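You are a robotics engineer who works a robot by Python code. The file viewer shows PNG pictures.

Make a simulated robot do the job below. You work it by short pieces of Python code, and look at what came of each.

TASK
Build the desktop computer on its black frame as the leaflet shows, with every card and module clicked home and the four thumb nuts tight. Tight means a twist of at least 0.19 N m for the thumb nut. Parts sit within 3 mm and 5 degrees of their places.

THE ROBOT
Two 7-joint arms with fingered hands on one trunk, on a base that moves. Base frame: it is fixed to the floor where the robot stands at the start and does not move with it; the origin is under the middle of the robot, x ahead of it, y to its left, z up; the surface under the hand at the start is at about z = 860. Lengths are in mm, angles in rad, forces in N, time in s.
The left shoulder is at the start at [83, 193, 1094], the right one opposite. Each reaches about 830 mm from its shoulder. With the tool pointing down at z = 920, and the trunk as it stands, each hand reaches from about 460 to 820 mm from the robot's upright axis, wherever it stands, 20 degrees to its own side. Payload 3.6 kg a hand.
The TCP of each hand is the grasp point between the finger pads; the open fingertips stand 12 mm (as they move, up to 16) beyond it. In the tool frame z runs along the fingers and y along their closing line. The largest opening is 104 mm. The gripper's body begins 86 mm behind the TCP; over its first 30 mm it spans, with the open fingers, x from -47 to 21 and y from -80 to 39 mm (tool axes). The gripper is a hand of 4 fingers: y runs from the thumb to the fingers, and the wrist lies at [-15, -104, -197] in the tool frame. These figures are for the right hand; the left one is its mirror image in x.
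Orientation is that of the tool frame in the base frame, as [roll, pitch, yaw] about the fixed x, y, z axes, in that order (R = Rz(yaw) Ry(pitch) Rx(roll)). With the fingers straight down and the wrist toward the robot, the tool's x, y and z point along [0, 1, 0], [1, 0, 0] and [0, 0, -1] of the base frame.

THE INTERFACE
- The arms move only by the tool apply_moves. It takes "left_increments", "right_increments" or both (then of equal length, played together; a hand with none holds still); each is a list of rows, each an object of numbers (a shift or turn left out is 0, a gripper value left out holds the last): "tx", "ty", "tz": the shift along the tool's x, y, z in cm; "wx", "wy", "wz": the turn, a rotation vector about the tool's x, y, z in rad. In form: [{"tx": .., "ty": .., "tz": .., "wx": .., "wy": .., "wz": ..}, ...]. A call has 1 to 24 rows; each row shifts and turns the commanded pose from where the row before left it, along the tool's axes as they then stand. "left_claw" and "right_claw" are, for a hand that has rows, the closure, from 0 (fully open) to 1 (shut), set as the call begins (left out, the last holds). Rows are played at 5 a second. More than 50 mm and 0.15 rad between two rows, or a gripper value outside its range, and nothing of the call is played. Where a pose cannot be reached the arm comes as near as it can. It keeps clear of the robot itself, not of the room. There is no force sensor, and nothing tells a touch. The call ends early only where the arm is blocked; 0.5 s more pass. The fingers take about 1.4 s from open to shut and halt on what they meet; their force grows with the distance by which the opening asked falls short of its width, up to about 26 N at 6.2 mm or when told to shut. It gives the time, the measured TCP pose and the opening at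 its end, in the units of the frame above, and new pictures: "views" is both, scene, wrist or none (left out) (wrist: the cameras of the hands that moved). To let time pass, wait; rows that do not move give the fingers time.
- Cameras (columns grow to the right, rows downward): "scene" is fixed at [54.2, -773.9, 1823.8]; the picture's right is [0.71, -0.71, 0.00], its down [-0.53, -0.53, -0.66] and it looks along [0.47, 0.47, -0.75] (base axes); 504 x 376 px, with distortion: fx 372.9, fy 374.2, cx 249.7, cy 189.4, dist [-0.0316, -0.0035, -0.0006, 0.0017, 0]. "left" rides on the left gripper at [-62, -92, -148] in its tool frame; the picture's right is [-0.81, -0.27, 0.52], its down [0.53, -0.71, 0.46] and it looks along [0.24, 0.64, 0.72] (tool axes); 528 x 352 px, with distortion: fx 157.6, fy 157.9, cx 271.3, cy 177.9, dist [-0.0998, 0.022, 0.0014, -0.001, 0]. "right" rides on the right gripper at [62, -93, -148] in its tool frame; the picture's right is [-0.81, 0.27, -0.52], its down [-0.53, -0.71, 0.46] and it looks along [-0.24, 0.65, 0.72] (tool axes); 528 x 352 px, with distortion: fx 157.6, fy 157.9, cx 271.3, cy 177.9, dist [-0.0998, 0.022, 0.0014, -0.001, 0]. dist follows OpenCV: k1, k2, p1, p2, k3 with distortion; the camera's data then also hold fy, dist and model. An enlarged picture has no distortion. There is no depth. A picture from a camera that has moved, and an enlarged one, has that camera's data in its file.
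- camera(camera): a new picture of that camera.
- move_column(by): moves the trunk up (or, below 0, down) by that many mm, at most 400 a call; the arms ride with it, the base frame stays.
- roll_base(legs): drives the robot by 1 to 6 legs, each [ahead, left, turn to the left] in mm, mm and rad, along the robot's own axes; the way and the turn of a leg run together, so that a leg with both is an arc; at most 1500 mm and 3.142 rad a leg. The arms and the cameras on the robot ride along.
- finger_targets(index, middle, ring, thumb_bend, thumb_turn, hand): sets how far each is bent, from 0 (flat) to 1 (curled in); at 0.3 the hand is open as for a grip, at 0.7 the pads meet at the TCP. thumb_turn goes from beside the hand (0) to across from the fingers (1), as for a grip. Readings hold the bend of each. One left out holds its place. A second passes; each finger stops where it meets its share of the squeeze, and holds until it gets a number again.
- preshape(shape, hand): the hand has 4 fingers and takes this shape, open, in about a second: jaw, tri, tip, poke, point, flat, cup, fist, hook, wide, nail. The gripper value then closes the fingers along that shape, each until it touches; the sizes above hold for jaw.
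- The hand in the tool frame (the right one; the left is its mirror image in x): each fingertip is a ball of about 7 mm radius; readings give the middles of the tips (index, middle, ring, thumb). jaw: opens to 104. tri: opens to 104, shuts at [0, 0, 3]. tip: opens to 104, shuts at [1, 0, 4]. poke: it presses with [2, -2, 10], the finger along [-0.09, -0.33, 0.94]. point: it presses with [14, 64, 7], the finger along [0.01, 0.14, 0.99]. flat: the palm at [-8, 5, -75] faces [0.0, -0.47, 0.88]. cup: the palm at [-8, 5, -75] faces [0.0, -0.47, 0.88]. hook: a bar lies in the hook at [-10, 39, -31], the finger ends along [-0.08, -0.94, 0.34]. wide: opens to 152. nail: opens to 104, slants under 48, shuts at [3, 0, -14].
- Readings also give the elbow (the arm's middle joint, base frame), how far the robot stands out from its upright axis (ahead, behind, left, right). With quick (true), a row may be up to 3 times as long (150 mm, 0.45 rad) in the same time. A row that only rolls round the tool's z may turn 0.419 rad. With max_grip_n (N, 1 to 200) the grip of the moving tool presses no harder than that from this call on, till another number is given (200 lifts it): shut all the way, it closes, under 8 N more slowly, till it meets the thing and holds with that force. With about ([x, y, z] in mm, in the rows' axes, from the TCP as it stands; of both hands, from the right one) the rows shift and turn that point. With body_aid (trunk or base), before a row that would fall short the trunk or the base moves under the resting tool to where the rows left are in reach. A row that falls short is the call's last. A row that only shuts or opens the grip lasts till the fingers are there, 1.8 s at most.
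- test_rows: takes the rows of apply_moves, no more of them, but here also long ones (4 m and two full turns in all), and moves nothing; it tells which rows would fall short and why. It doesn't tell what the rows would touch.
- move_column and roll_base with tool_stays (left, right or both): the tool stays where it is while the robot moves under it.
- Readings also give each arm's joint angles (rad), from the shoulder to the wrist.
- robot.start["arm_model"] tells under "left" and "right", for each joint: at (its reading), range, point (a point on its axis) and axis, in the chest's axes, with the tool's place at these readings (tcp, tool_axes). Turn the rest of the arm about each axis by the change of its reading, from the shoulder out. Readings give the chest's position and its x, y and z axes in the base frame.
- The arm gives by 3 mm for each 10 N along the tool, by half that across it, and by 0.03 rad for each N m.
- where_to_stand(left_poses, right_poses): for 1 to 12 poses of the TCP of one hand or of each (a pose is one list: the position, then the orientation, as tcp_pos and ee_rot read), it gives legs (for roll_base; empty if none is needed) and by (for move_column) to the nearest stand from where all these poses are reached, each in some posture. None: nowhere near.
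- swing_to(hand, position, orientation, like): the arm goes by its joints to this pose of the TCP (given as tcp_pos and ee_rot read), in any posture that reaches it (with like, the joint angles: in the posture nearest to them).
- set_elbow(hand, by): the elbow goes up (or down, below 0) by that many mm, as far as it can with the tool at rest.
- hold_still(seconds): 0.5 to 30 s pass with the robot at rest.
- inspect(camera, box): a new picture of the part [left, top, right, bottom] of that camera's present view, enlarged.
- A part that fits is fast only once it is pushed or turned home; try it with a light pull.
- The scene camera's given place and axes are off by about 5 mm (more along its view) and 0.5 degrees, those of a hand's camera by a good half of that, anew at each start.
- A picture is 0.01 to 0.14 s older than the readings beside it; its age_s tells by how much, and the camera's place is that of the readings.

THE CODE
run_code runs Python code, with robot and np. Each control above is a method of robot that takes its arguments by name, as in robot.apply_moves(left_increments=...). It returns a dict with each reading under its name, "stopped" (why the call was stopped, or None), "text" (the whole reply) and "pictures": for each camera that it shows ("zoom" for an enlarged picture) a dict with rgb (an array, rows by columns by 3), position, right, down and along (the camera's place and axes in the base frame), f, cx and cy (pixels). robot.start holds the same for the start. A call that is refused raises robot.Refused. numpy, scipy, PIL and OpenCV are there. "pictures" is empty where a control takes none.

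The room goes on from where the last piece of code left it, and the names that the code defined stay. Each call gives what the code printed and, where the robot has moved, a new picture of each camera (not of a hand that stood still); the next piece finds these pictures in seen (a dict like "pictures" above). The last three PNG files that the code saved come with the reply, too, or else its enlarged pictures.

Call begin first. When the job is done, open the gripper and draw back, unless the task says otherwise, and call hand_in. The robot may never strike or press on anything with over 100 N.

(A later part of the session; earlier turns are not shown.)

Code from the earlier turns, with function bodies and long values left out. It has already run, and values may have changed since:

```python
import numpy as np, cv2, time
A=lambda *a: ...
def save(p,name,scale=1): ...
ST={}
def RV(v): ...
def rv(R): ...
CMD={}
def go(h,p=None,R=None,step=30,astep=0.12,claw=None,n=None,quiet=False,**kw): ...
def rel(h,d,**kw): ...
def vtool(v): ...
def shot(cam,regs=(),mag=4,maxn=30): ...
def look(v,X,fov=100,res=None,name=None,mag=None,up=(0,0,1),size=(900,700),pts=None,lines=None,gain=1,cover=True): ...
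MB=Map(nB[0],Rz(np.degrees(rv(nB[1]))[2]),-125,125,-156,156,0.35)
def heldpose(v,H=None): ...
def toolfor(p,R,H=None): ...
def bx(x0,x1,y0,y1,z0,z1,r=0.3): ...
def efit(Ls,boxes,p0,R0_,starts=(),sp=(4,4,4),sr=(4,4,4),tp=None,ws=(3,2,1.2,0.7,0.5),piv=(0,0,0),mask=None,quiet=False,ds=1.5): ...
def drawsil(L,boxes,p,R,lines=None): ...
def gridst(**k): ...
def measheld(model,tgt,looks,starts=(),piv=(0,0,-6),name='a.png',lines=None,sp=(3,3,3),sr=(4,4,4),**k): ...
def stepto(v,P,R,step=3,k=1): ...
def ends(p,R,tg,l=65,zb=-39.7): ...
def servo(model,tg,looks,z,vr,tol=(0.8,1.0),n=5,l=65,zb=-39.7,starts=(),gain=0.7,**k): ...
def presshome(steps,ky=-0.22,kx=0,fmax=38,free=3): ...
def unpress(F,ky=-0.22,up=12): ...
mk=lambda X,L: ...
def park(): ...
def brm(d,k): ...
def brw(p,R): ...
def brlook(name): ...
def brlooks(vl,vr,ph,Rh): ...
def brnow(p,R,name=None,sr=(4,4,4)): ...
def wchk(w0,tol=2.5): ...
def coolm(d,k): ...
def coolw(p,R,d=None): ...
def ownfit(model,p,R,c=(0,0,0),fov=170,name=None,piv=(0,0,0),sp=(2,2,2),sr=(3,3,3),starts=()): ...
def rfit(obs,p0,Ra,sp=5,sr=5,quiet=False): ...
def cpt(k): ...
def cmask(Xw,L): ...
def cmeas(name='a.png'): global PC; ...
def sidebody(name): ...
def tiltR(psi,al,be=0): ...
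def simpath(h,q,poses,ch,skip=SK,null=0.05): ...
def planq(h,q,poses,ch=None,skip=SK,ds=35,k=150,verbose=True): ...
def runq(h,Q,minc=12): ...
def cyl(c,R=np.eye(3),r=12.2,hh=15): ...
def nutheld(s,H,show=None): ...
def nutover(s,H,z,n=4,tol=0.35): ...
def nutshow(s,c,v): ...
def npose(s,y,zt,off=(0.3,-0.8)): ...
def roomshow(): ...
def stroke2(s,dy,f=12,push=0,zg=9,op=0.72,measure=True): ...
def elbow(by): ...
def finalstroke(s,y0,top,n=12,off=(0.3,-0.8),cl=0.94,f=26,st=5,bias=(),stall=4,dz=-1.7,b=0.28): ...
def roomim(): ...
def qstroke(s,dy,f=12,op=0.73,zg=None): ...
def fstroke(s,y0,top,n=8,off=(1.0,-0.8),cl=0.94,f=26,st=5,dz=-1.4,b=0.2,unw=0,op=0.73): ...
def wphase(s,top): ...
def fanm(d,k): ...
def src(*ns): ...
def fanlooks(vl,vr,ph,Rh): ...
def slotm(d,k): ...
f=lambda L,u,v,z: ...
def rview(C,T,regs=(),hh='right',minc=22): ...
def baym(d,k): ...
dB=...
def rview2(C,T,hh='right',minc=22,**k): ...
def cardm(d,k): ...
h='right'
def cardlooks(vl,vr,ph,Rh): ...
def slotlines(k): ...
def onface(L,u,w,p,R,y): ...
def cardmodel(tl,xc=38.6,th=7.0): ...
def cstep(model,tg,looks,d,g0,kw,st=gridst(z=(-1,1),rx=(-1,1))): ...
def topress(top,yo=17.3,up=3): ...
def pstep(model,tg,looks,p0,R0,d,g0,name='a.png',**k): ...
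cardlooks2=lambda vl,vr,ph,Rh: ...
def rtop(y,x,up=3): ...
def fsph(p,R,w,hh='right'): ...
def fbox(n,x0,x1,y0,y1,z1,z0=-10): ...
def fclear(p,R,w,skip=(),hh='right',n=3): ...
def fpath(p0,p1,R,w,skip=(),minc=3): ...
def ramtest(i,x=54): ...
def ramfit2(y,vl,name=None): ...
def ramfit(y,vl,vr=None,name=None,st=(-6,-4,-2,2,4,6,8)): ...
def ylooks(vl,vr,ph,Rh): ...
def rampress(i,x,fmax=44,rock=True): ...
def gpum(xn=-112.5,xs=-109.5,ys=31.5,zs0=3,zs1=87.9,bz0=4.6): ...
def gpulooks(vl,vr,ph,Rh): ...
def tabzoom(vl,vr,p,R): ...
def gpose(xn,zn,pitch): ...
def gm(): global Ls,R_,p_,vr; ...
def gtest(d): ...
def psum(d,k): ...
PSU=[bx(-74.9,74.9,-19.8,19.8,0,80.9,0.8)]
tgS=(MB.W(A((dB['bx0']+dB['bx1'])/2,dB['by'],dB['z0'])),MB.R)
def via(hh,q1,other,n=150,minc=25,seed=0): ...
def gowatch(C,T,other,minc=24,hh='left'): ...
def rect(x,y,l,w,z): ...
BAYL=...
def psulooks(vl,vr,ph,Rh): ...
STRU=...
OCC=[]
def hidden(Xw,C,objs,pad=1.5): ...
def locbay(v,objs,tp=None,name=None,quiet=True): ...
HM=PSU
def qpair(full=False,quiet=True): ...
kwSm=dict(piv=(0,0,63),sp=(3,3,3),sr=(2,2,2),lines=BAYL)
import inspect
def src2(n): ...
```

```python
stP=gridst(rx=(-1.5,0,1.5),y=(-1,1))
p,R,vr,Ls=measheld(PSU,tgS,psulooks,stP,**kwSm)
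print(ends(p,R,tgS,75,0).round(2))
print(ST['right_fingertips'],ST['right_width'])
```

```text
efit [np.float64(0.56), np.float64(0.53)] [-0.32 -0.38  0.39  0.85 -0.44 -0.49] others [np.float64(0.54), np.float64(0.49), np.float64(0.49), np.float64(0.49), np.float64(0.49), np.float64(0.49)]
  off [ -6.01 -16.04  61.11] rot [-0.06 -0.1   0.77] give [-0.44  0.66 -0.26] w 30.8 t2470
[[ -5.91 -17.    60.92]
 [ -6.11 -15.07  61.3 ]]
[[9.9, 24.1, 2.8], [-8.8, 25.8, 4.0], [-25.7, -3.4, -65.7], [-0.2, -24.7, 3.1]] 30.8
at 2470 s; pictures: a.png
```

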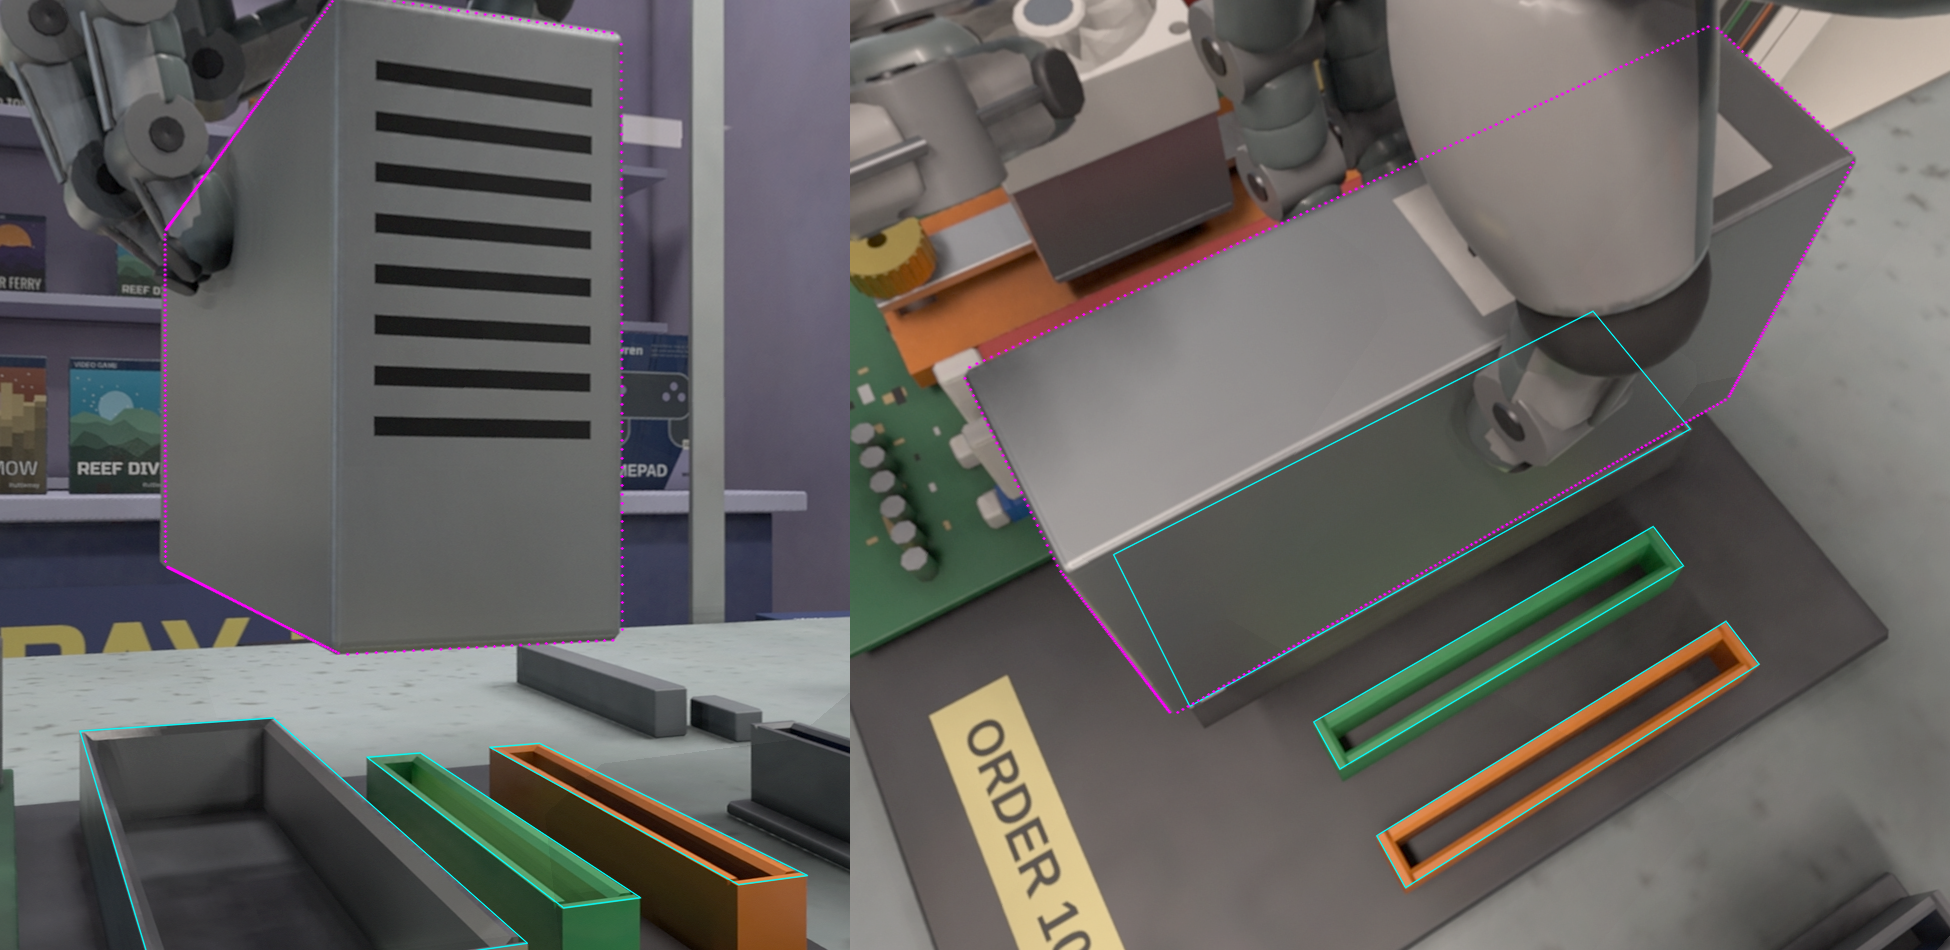

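View /workdir/runs/start0/leaf.png

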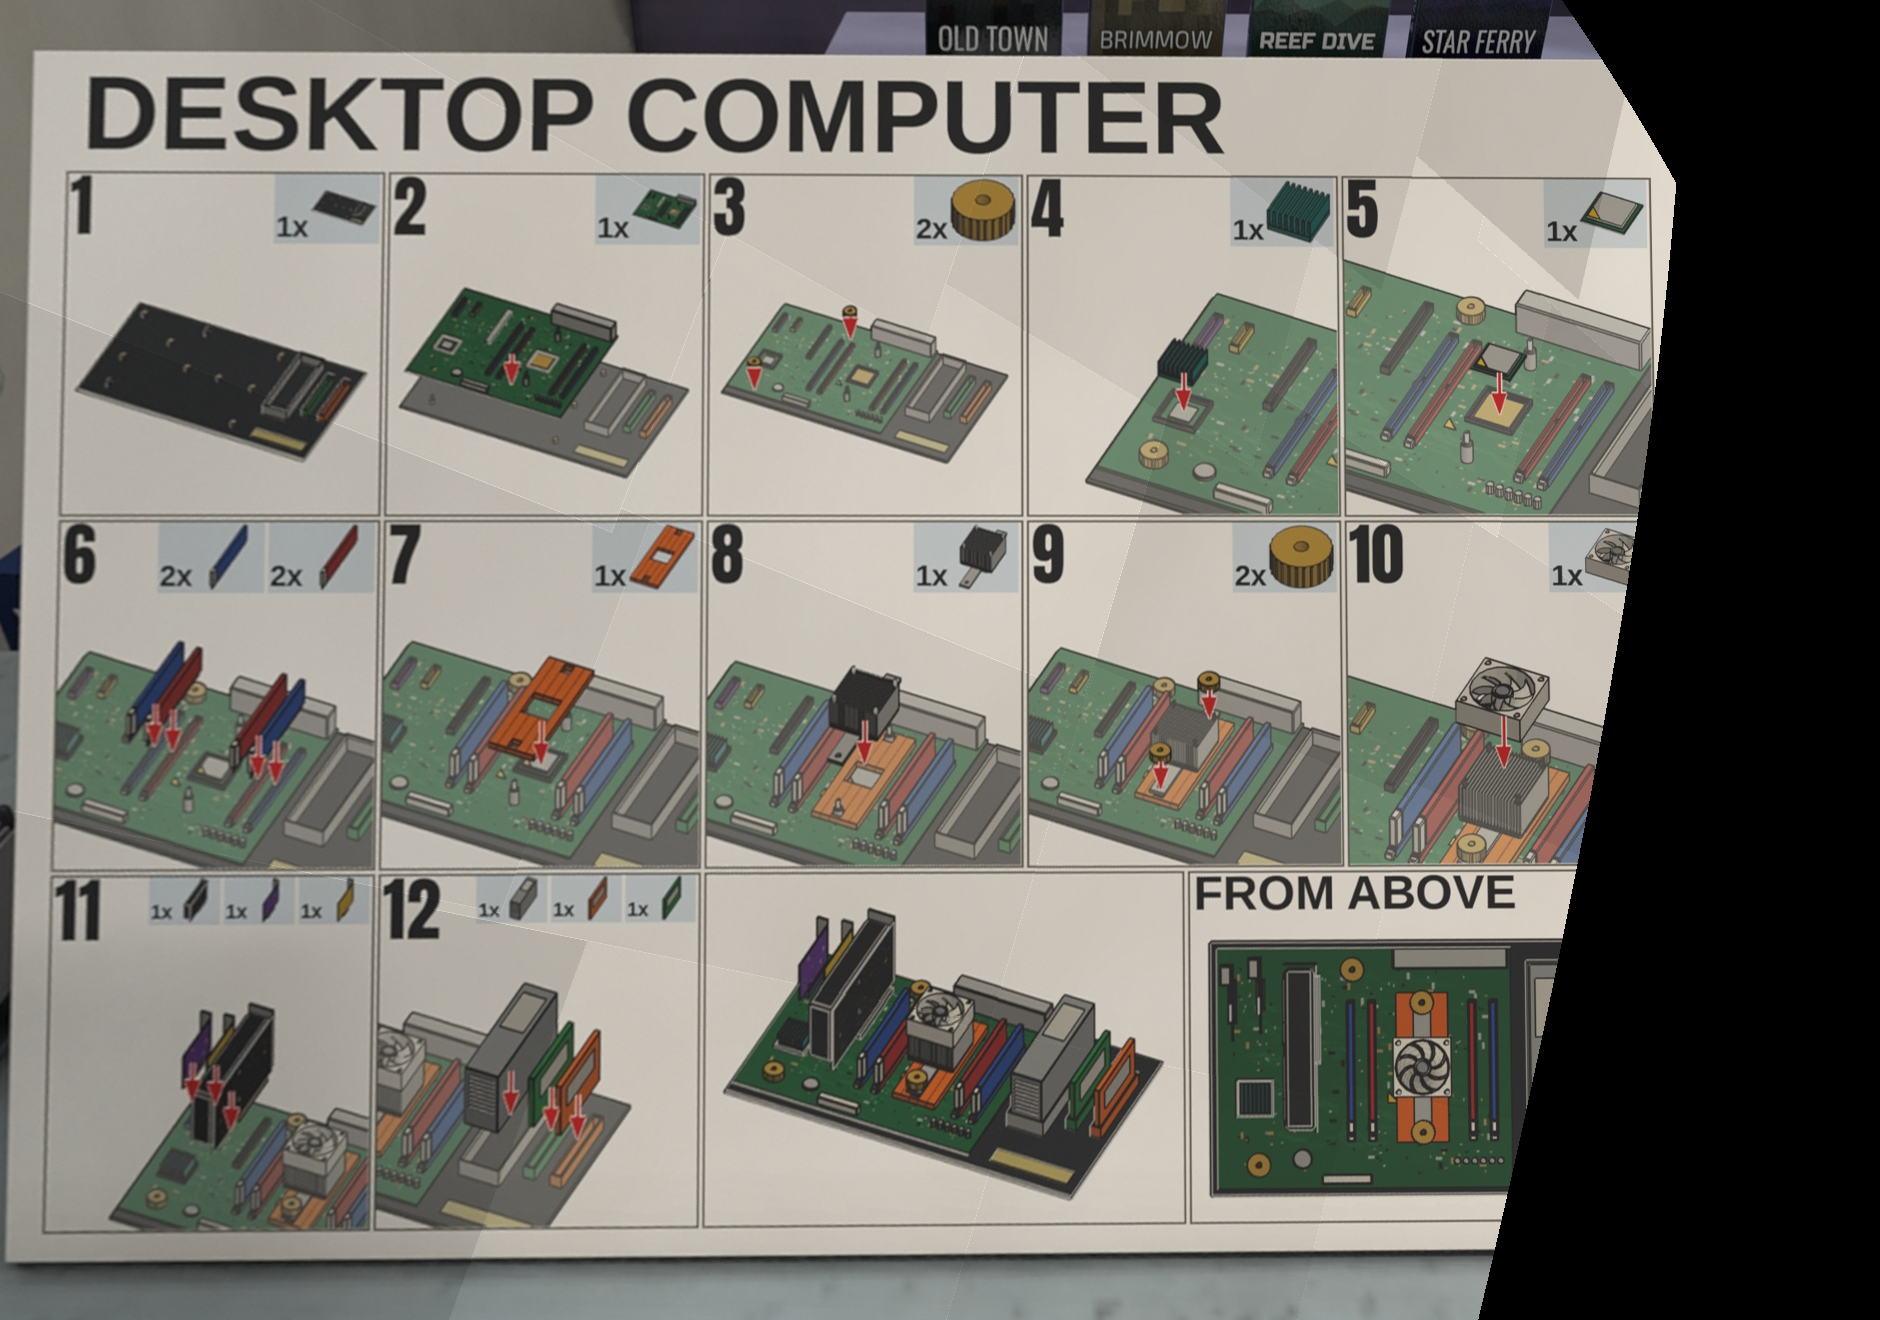

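View /workdir/runs/start0/leaf2.png

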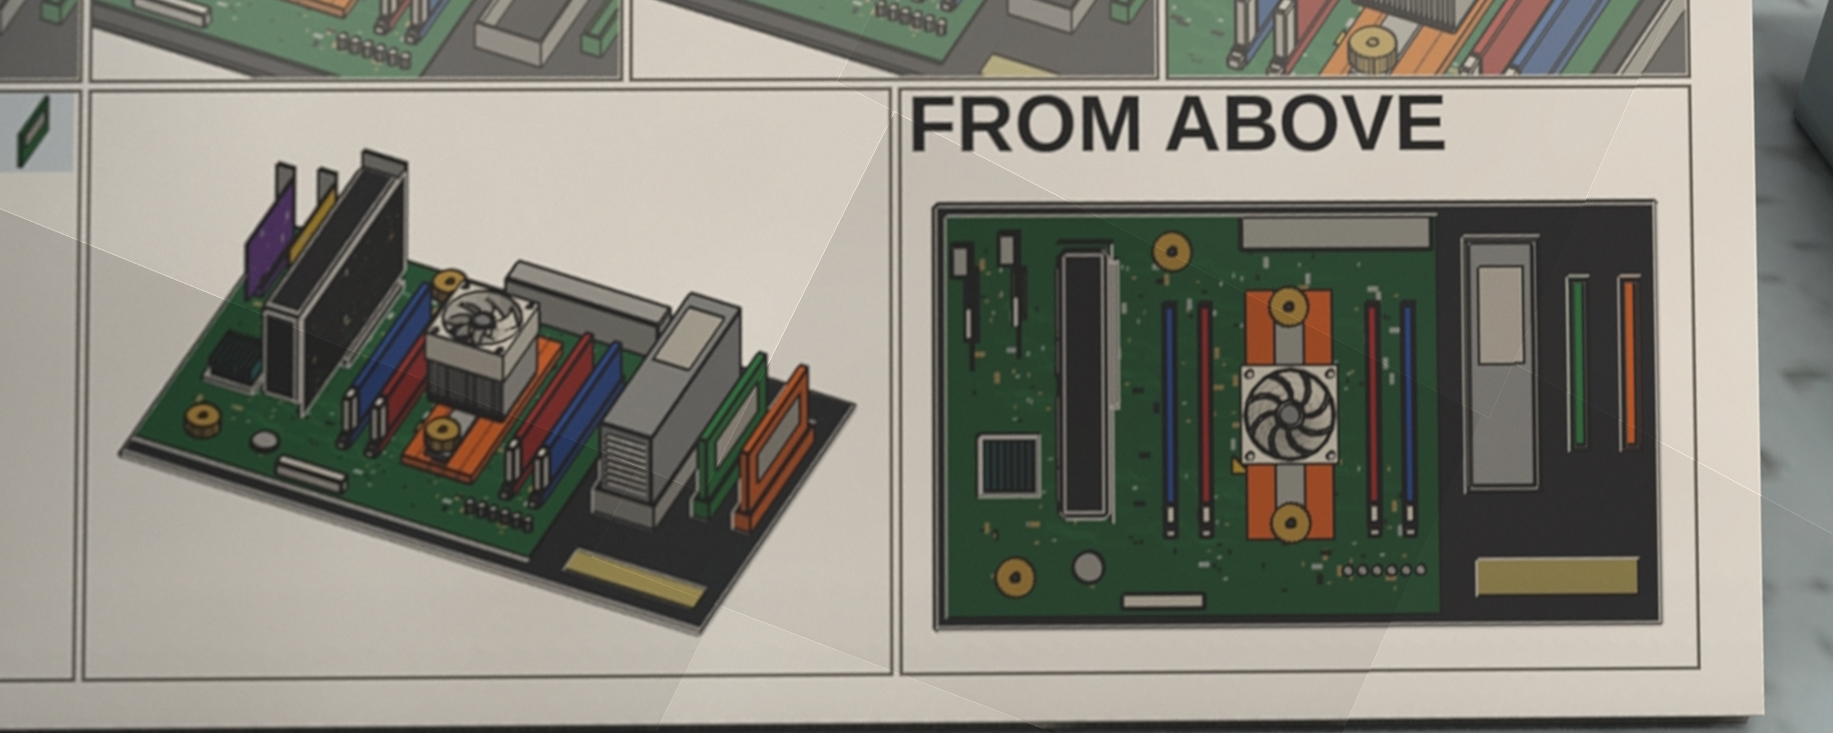

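```python
pT,RT=toolfor(tgS[0],tgS[1]); print('seated tcp board',(MB.R.T@(pT-MB.p)).round(1))
print(fclear(pT,RT,36,n=2)); print(fclear(pT,RT,50,n=2))
ok,vr=servo(PSU,tgS,psulooks,40,vr,tol=(0.9,0.8),n=3,l=75,zb=0,starts=stP,**kwSm); print(ok)
```

```text
seated tcp board [  29.7 -191.1   57.8]
[(23.7, 'ram3'), (41.5, 'ram2')]
[(17.5, 'ram3'), (35.9, 'ram2')]
  off [-1.27  0.02 39.76] rot [-0.8   0.38 -0.23] give [-1.33  1.    0.41] w 30.3 t2472
   ends [[-1.16, 0.37, 40.19], [-1.38, -0.33, 39.33]]
  off [-1.14 -0.05 39.87] rot [-0.64  0.37 -0.3 ] give [-1.73  0.97  0.88] w 30.3 t2473
   ends [[-1.02, 0.4, 40.28], [-1.26, -0.5, 39.47]]
  off [ 0.25 -0.12 39.77] rot [0.38 0.3  0.25] give [-0.55  0.7  -0.08] w 30.3 t2473
   ends [[0.39, -0.39, 40.09], [0.11, 0.14, 39.45]]
True
at 2473 s; pictures: scene, right, a.png
```

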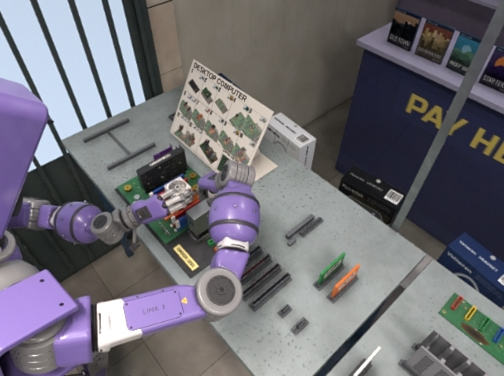

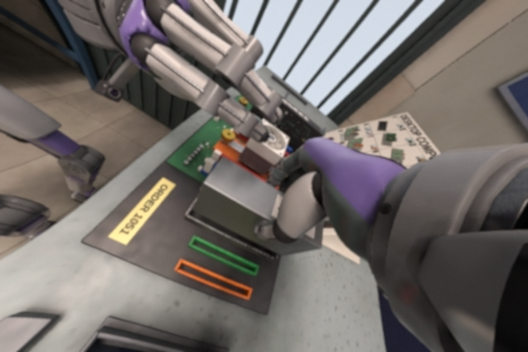

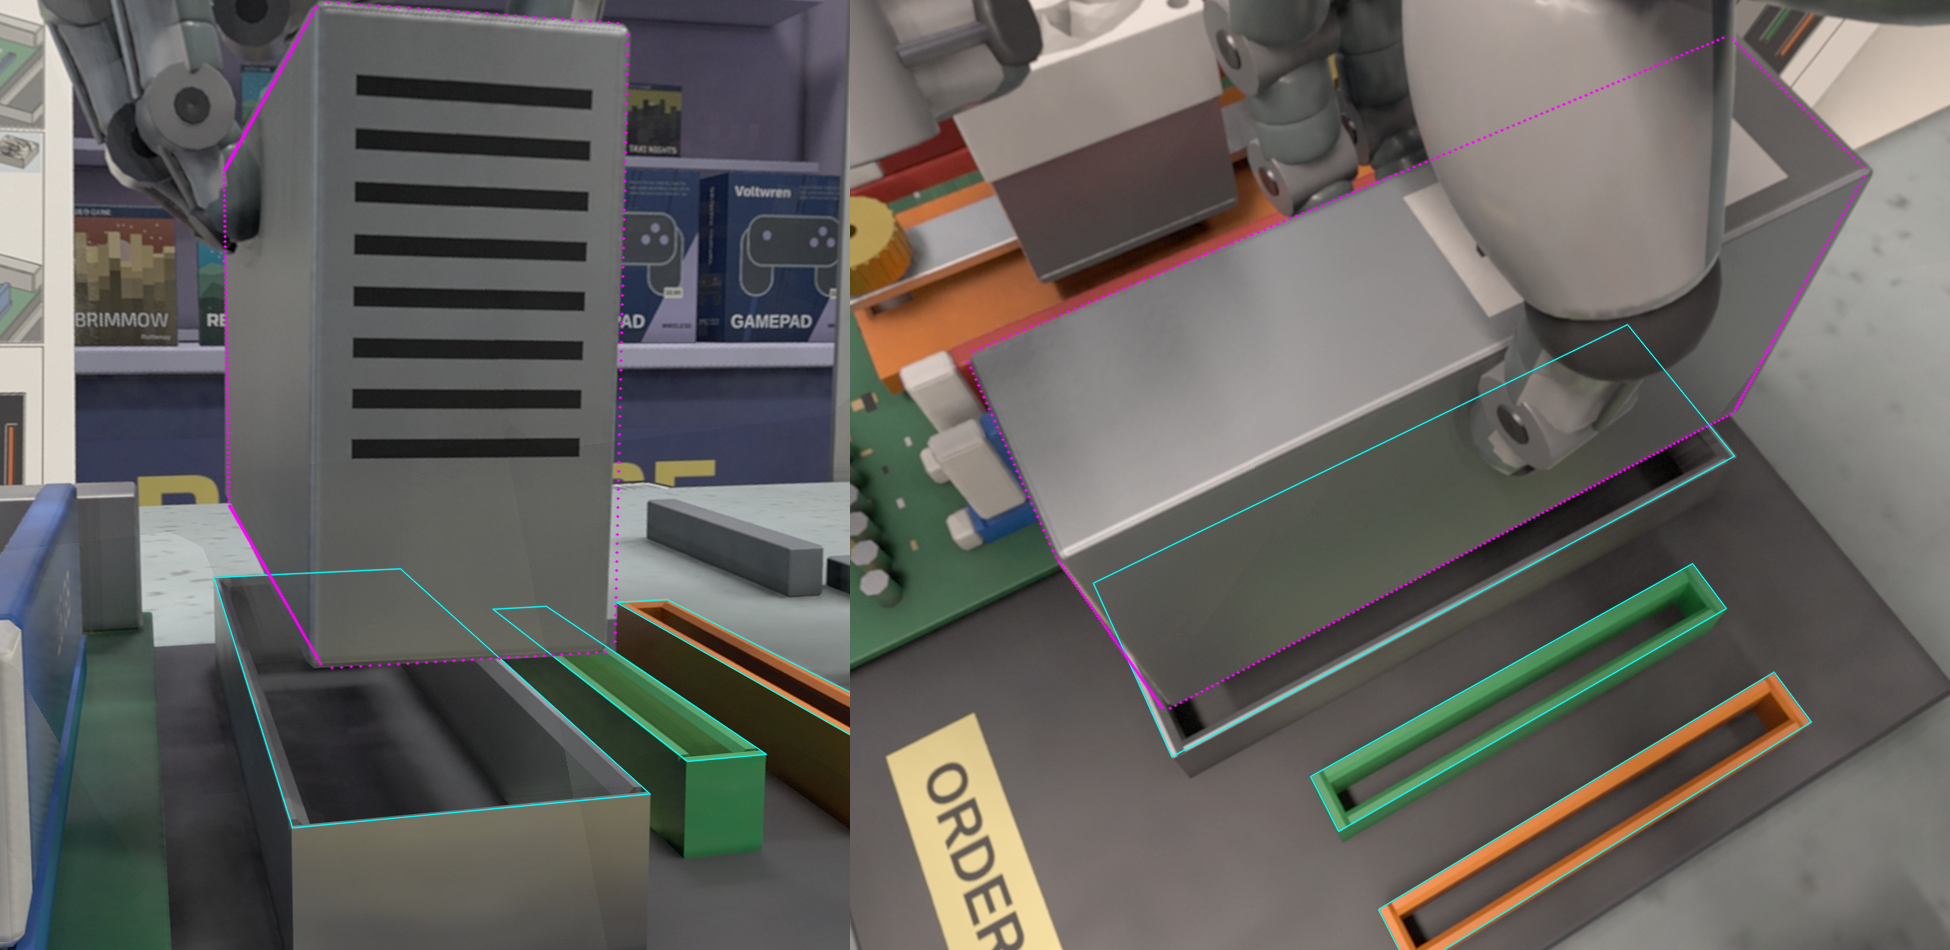

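```python
rel(h,(0,0,-14),step=5,quiet=True)
p,R,vr,Ls=measheld(PSU,tgS,psulooks,stP,**kwSm); print(ends(p,R,tgS,75,0).round(2))
```

```text
efit [np.float64(0.46), np.float64(0.74)] [ 0.03 -0.21  0.45  0.03 -0.58 -0.37] others [np.float64(0.6), np.float64(0.6), np.float64(0.6), np.float64(0.6), np.float64(0.6), np.float64(0.6)]
  off [-0.26 -0.08 26.03] rot [ 0.4  -0.26 -0.08] give [-1.69  1.01 -0.27] w 30.3 t2474
[[-0.11  0.1  25.59]
 [-0.4  -0.26 26.46]]
at 2474 s; pictures: scene, right, a.png
```

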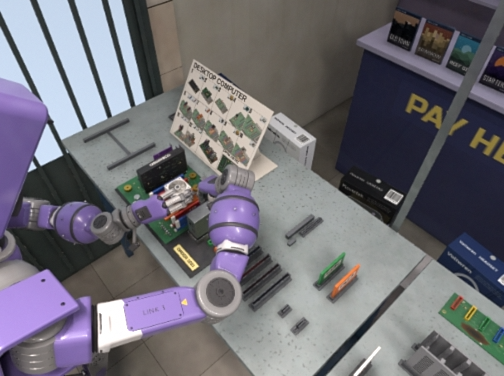

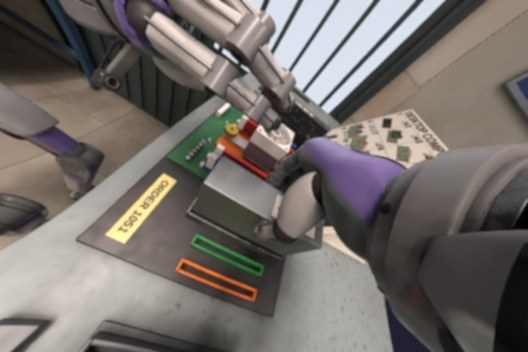

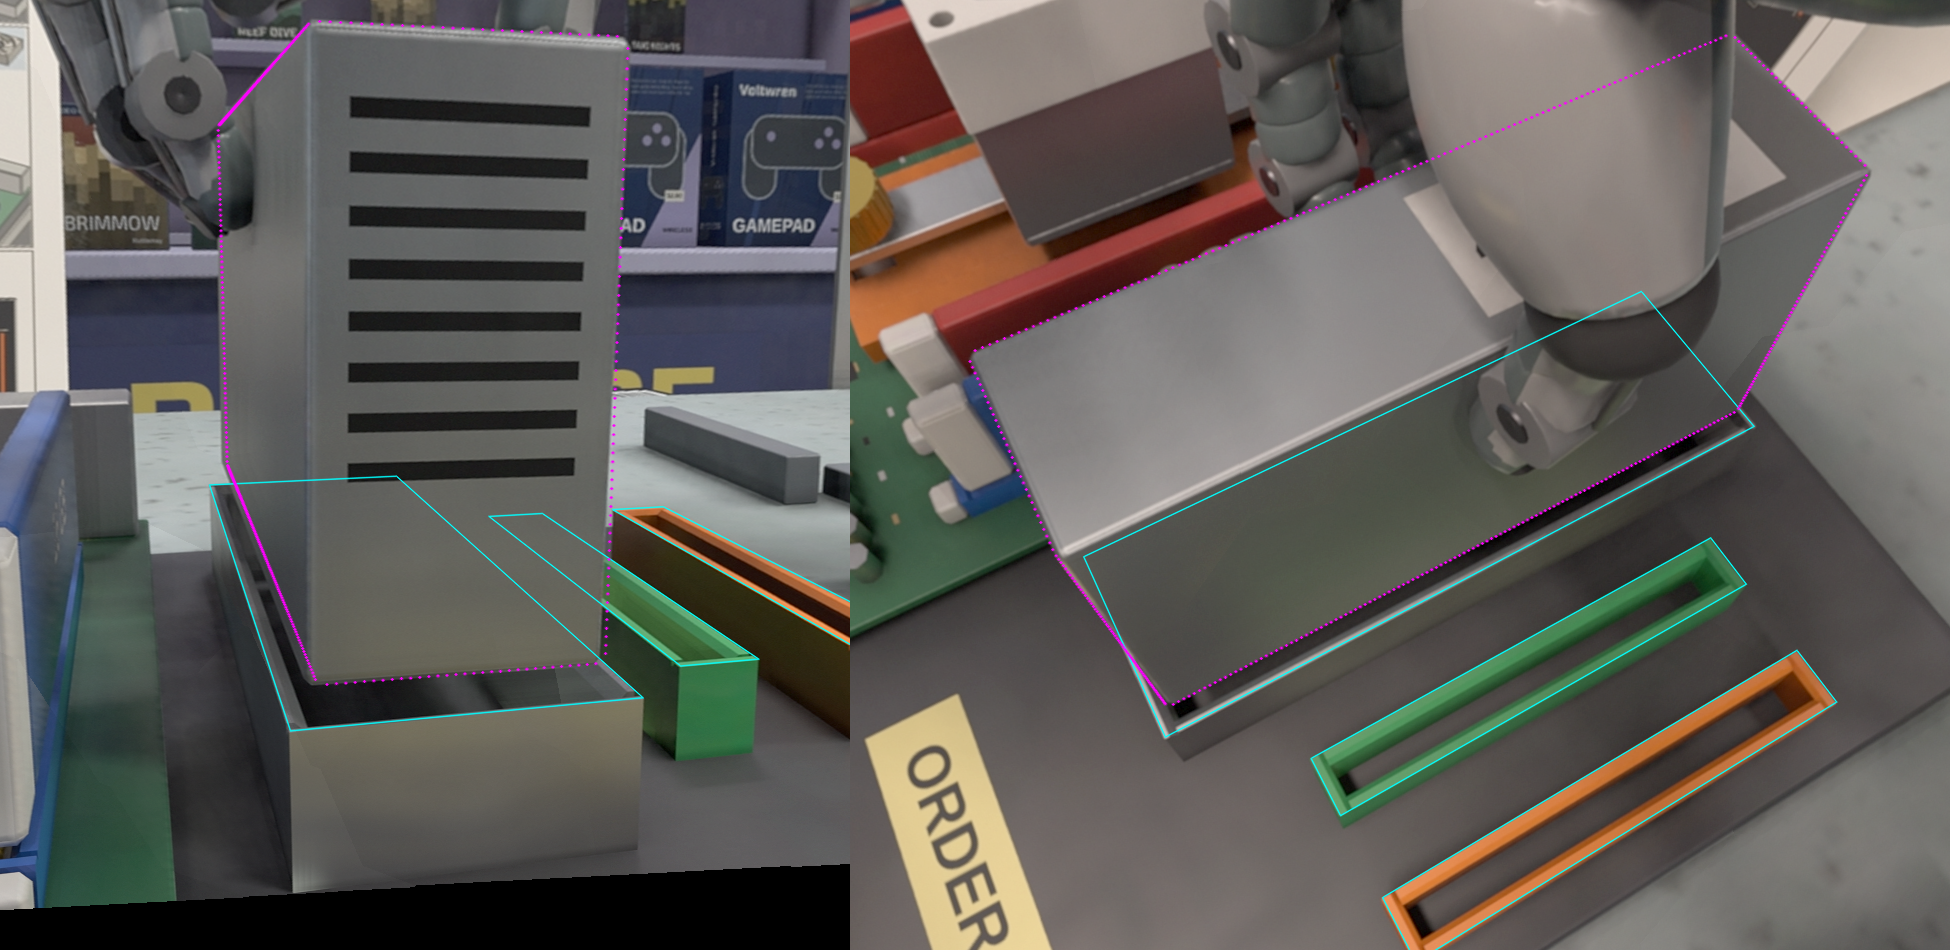

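```python
g0=vtool(vr)[0]-CMD[h][0]
p,R,vr,Ls,F=cstep(PSU,tgS,psulooks,(0.3,-0.6,-4),g0,kwSm)
for i in range(2):
    if F>8: break
    p,R,vr,Ls,F=cstep(PSU,tgS,psulooks,(0,0,-3),g0,kwSm)
```

```text
off [-0.11  0.47 20.  ] rot [-0.24  0.19  0.05] give [-1.07  1.65 -0.75] w 30.3 t2475
    F [ 2.1  2.2 -1.6] grip z 69.6 [[9.9, 24.1, 2.8], [-8.8, 25.8, 4.0], [1.3, -25.7, 3.4]]
  off [ 1.95 -0.74 20.43] rot [ 0.71 -0.67  0.09] give [-0.61  1.41 -0.17] w 30.7 t2476
    F [3.6 1.4 0.3] grip z 66.8 [[9.9, 24.1, 2.8], [-8.8, 25.8, 4.0], [-0.8, -24.9, 3.0]]
  off [ 1.1  -1.54 18.29] rot [-0.   -1.53  0.07] give [-2.16  1.25  0.98] w 30.6 t2476
    F [-1.6  0.8  4.2] grip z 67.1 [[9.9, 24.1, 2.8], [-8.8, 25.8, 4.0], [-0.8, -24.9, 3.0]]
at 2476 s; pictures: scene, right, a.png
```

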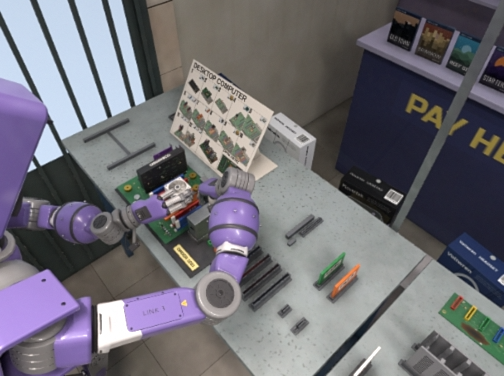

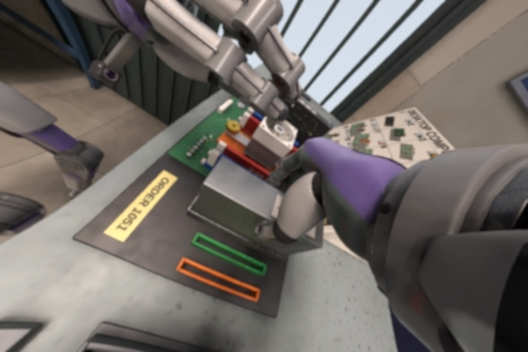

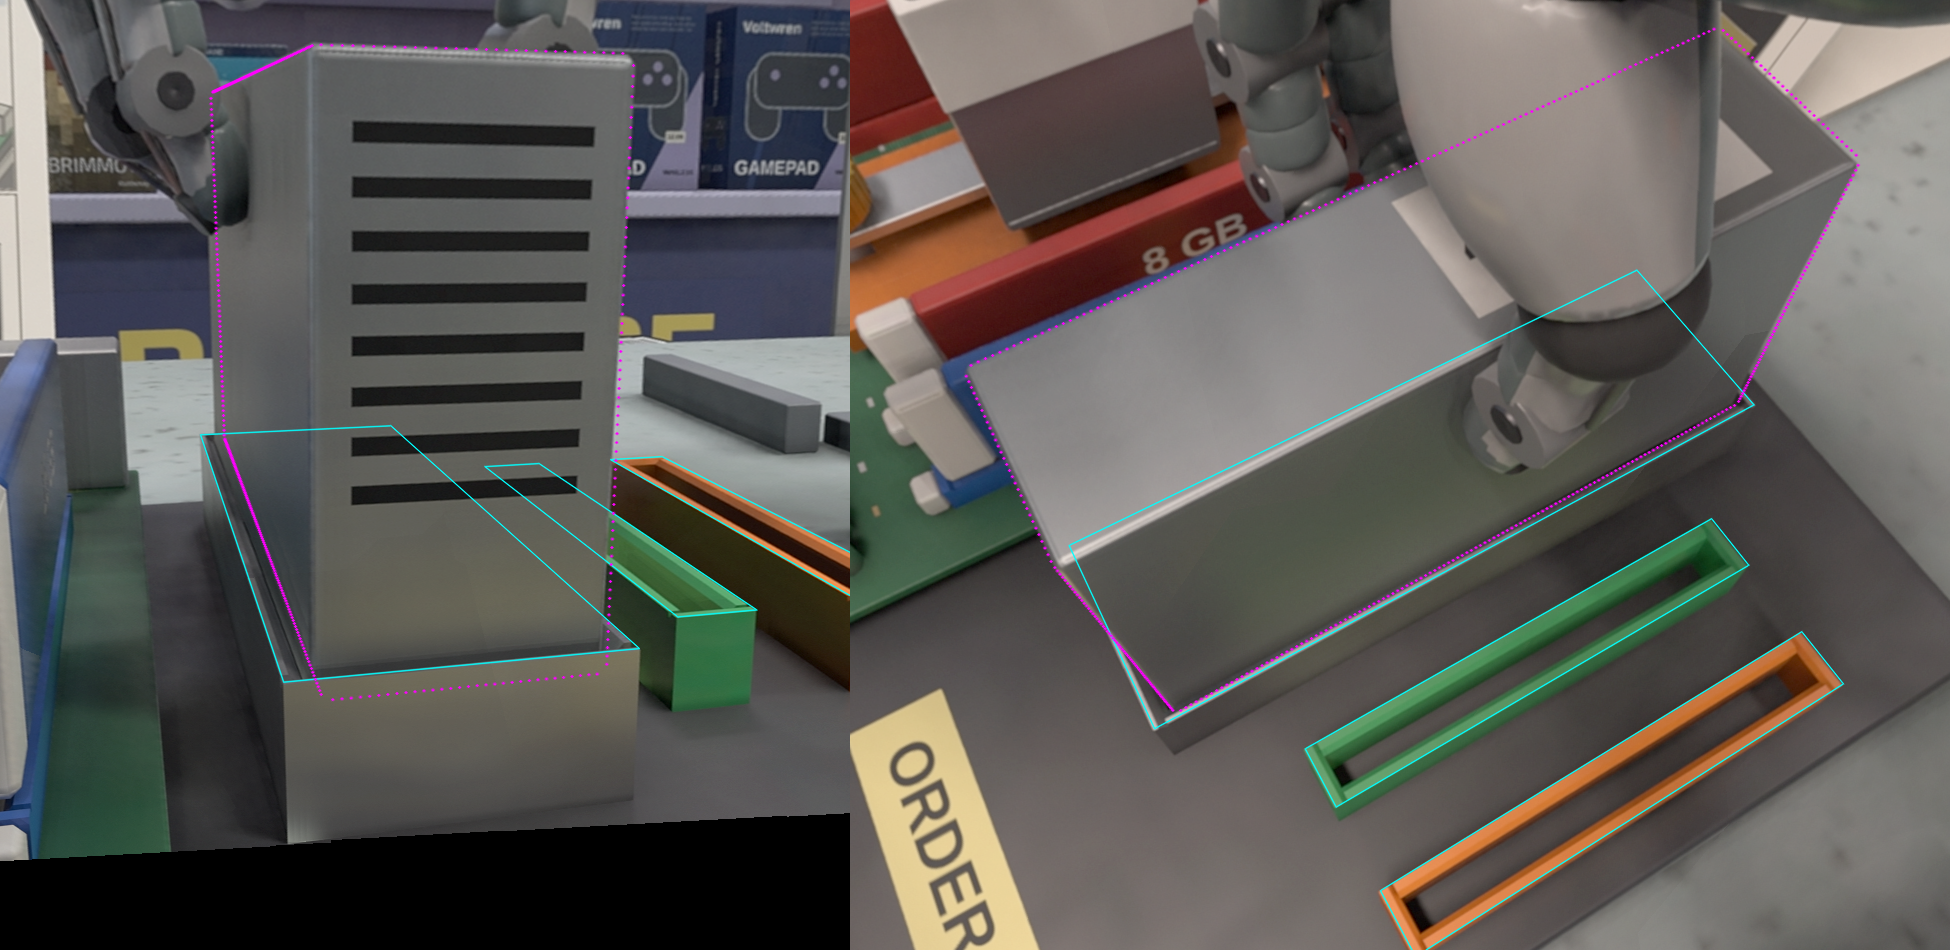

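```python
p,R,vr,Ls,F=cstep(PSU,tgS,psulooks,(-1.6,0.4,0),g0,kwSm)
p,R,vr,Ls,F=cstep(PSU,tgS,psulooks,(0,0,-2),g0,kwSm)
```

```text
off [ 1.32 -1.33 17.46] rot [-0.06 -1.77  0.01] give [-0.63  1.25 -0.05] w 30.6 t2477
    F [3.5 0.8 0.7] grip z 66.9 [[9.9, 24.1, 2.8], [-8.8, 25.8, 4.0], [-0.8, -24.9, 3.0]]
  off [ 1.46 -1.14 16.74] rot [-0.08 -2.34 -0.21] give [-0.98  1.41  1.21] w 30.6 t2477
    F [2.4 1.4 4.9] grip z 66.8 [[9.9, 24.1, 2.8], [-8.8, 25.8, 4.0], [-0.8, -24.9, 3.0]]
at 2477 s; pictures: scene, a.png
```

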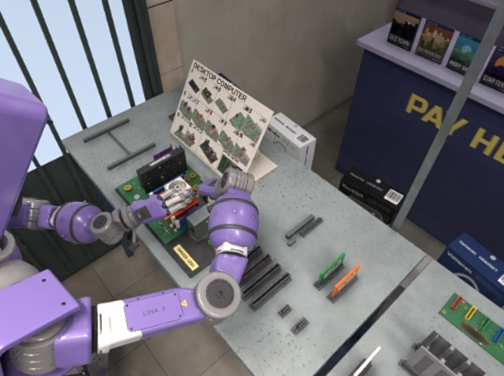

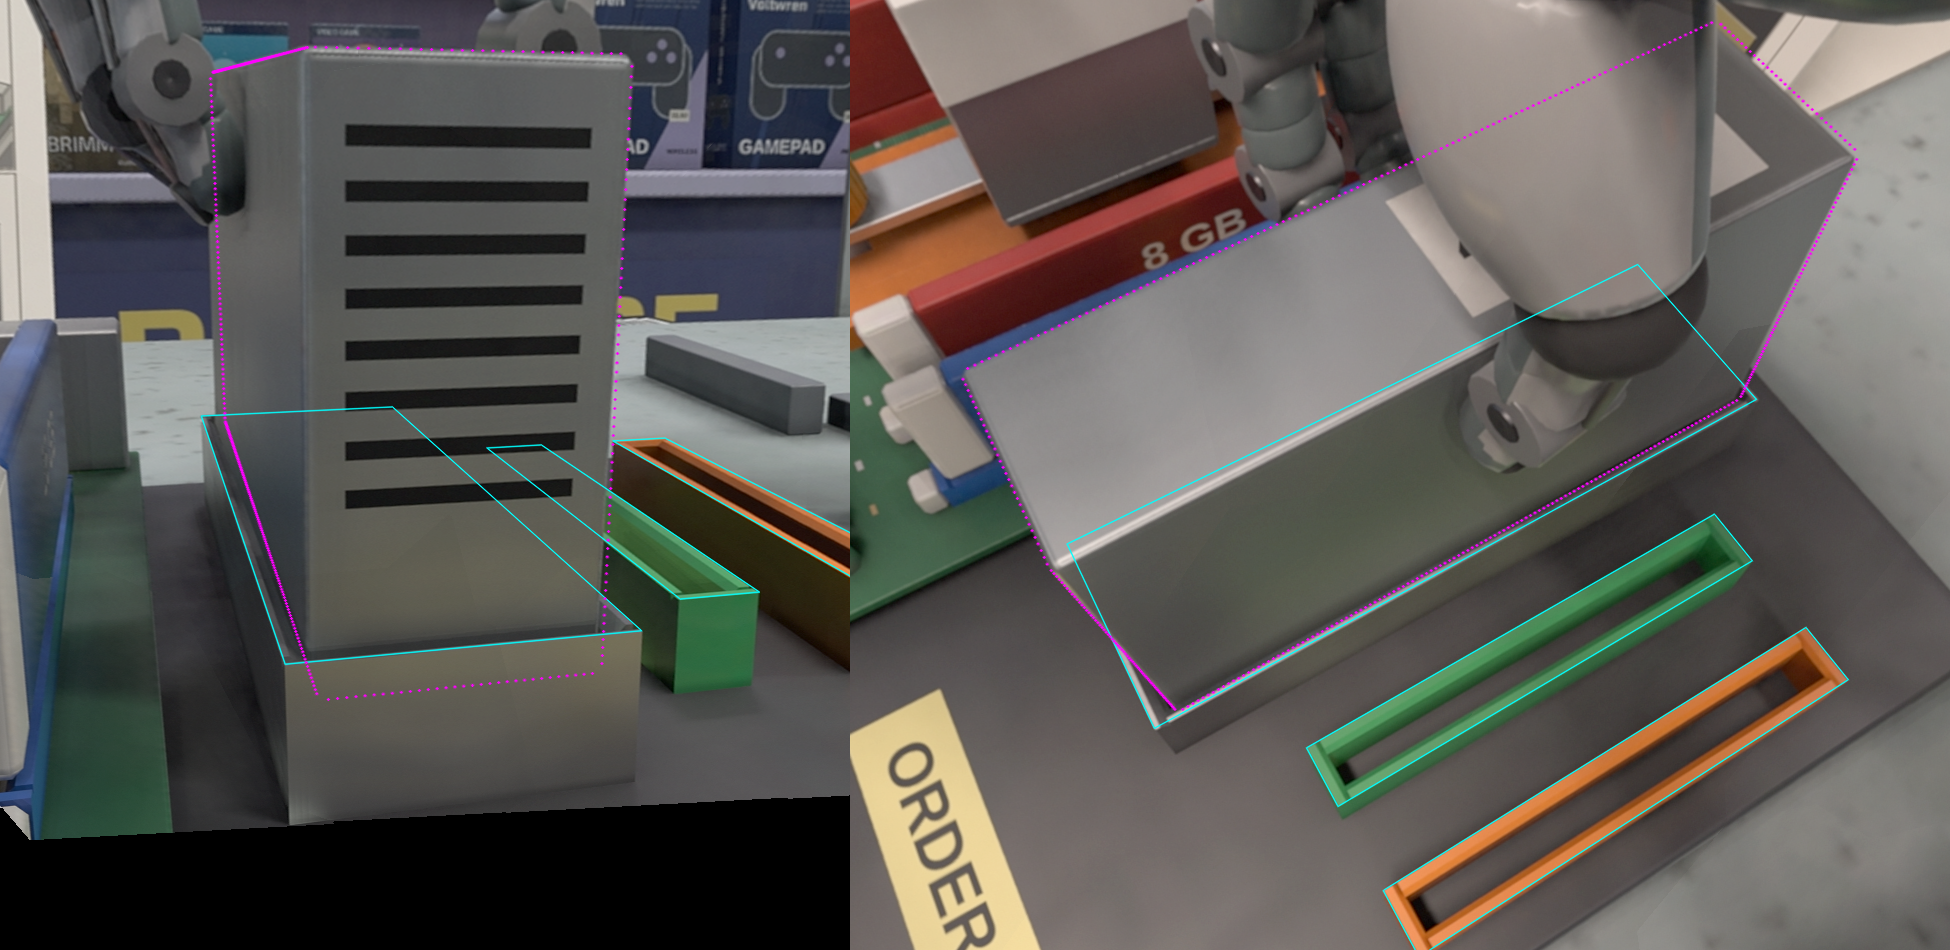

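```python
rel(h,(0,0,5),step=3,quiet=True)
p,R,vr,Ls=measheld(PSU,tgS,psulooks,stP,**kwSm); print(ends(p,R,tgS,75,0).round(2))
stepto(vr,tgS[0]+tgS[1]@A(0,-0.3,22.5),tgS[1]@RV(A(0,0.003,0.006)))
p,R,vr,Ls=measheld(PSU,tgS,psulooks,stP,**kwSm); print(ends(p,R,tgS,75,0).round(2))
```

```text
efit [np.float64(0.57), np.float64(0.68)] [ 0.34 -0.03  0.15  0.76  1.24  0.14] others [np.float64(0.63), np.float64(0.62), np.float64(0.59), np.float64(0.57), np.float64(0.55), np.float64(0.52)]
  off [ 0.94 -0.93 20.91] rot [ 0.69 -1.06 -0.1 ] give [-0.46  0.78  0.25] w 30.6 t2478
[[ 1.19 -0.69 19.39]
 [ 0.69 -1.18 22.44]]
efit [np.float64(0.49), np.float64(0.73)] [-0.25  0.6  -0.95 -0.39  0.58  0.4 ] others [np.float64(0.61), np.float64(0.61), np.float64(0.61), np.float64(0.61), np.float64(0.61), np.float64(0.61)]
  off [-0.33  0.34 21.58] rot [-0.55  0.19  0.81] give [-0.66  1.26  0.34] w 30.6 t2479
[[-0.08 -0.6  21.68]
 [-0.59  1.29 21.48]]
at 2479 s; pictures: scene, right, a.png
```

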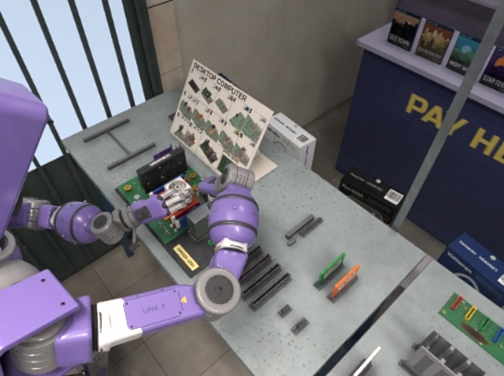

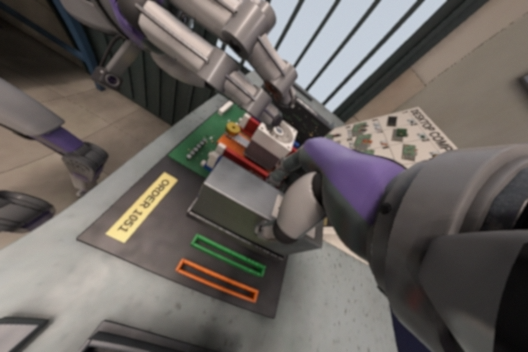

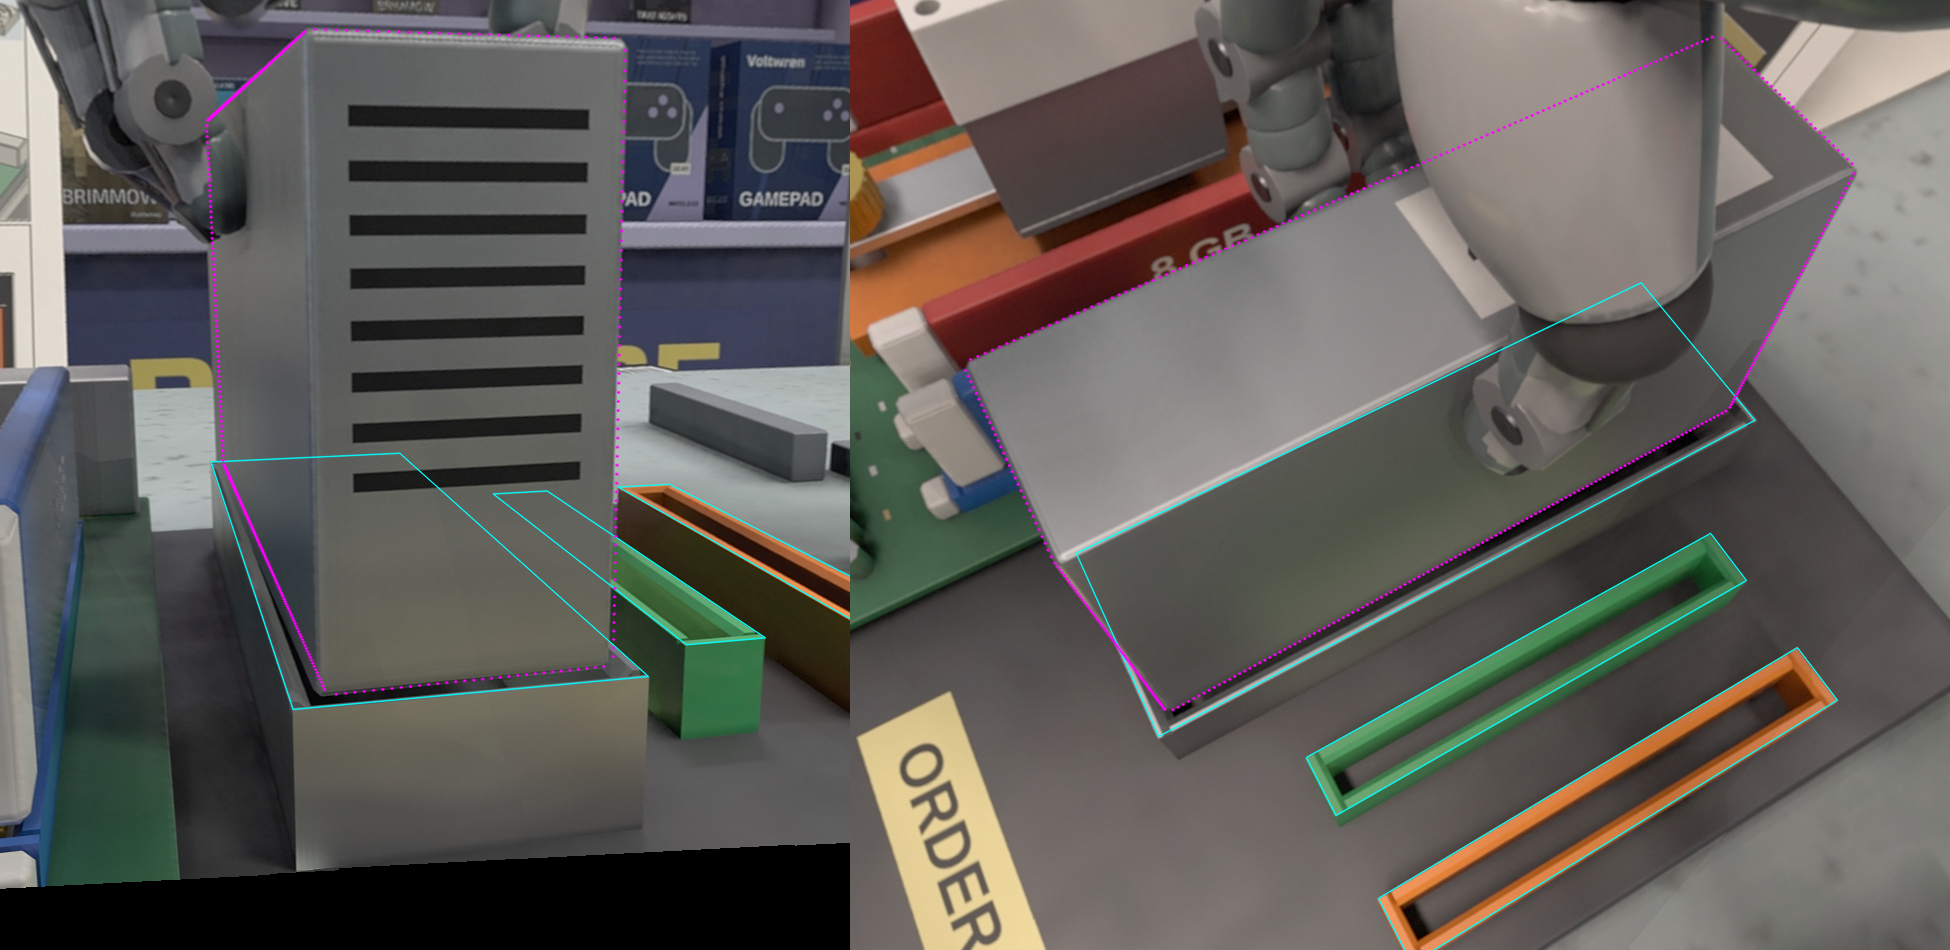

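```python
pc=heldpose(vr)[0]; Q=RV(A(0,0,-0.010)); 
go(h,CMD[h][0]+MB.R@A(-0.2,-0.7,-1),Q@CMD[h][1],step=3,astep=0.03,quiet=True)
p,R,vr,Ls=measheld(PSU,tgS,psulooks,stP,**kwSm); print(ends(p,R,tgS,75,0).round(2))
g0=vtool(vr)[0]-CMD[h][0]
p,R,vr,Ls,F=cstep(PSU,tgS,psulooks,(0,0,-3),g0,kwSm); print(ends(p,R,tgS,75,0).round(2))
```

```text
efit [np.float64(0.54), np.float64(0.72)] [-0.15  0.52 -1.32 -0.06  1.31  1.09] others [np.float64(0.63), np.float64(0.63), np.float64(0.63), np.float64(0.63), np.float64(0.63), np.float64(0.54)]
  off [-2.25  0.17 19.29] rot [-0.39  1.86  1.15] give [-0.34  1.07  0.34] w 30.7 t2479
[[-1.93 -1.2  21.57]
 [-2.58  1.53 17.02]]
  off [-1.09 -0.26 16.87] rot [-0.53  0.32  0.8 ] give [-1.08  1.34  0.4 ] w 30.6 t2480
    F [-2.5  0.9  0.2] grip z 68.4 [[9.9, 24.1, 2.8], [-8.6, 23.7, 3.4], [-0.8, -24.9, 3.0]]
[[-0.8  -1.18 17.12]
 [-1.38  0.67 16.63]]
at 2480 s; pictures: scene, right, a.png
```

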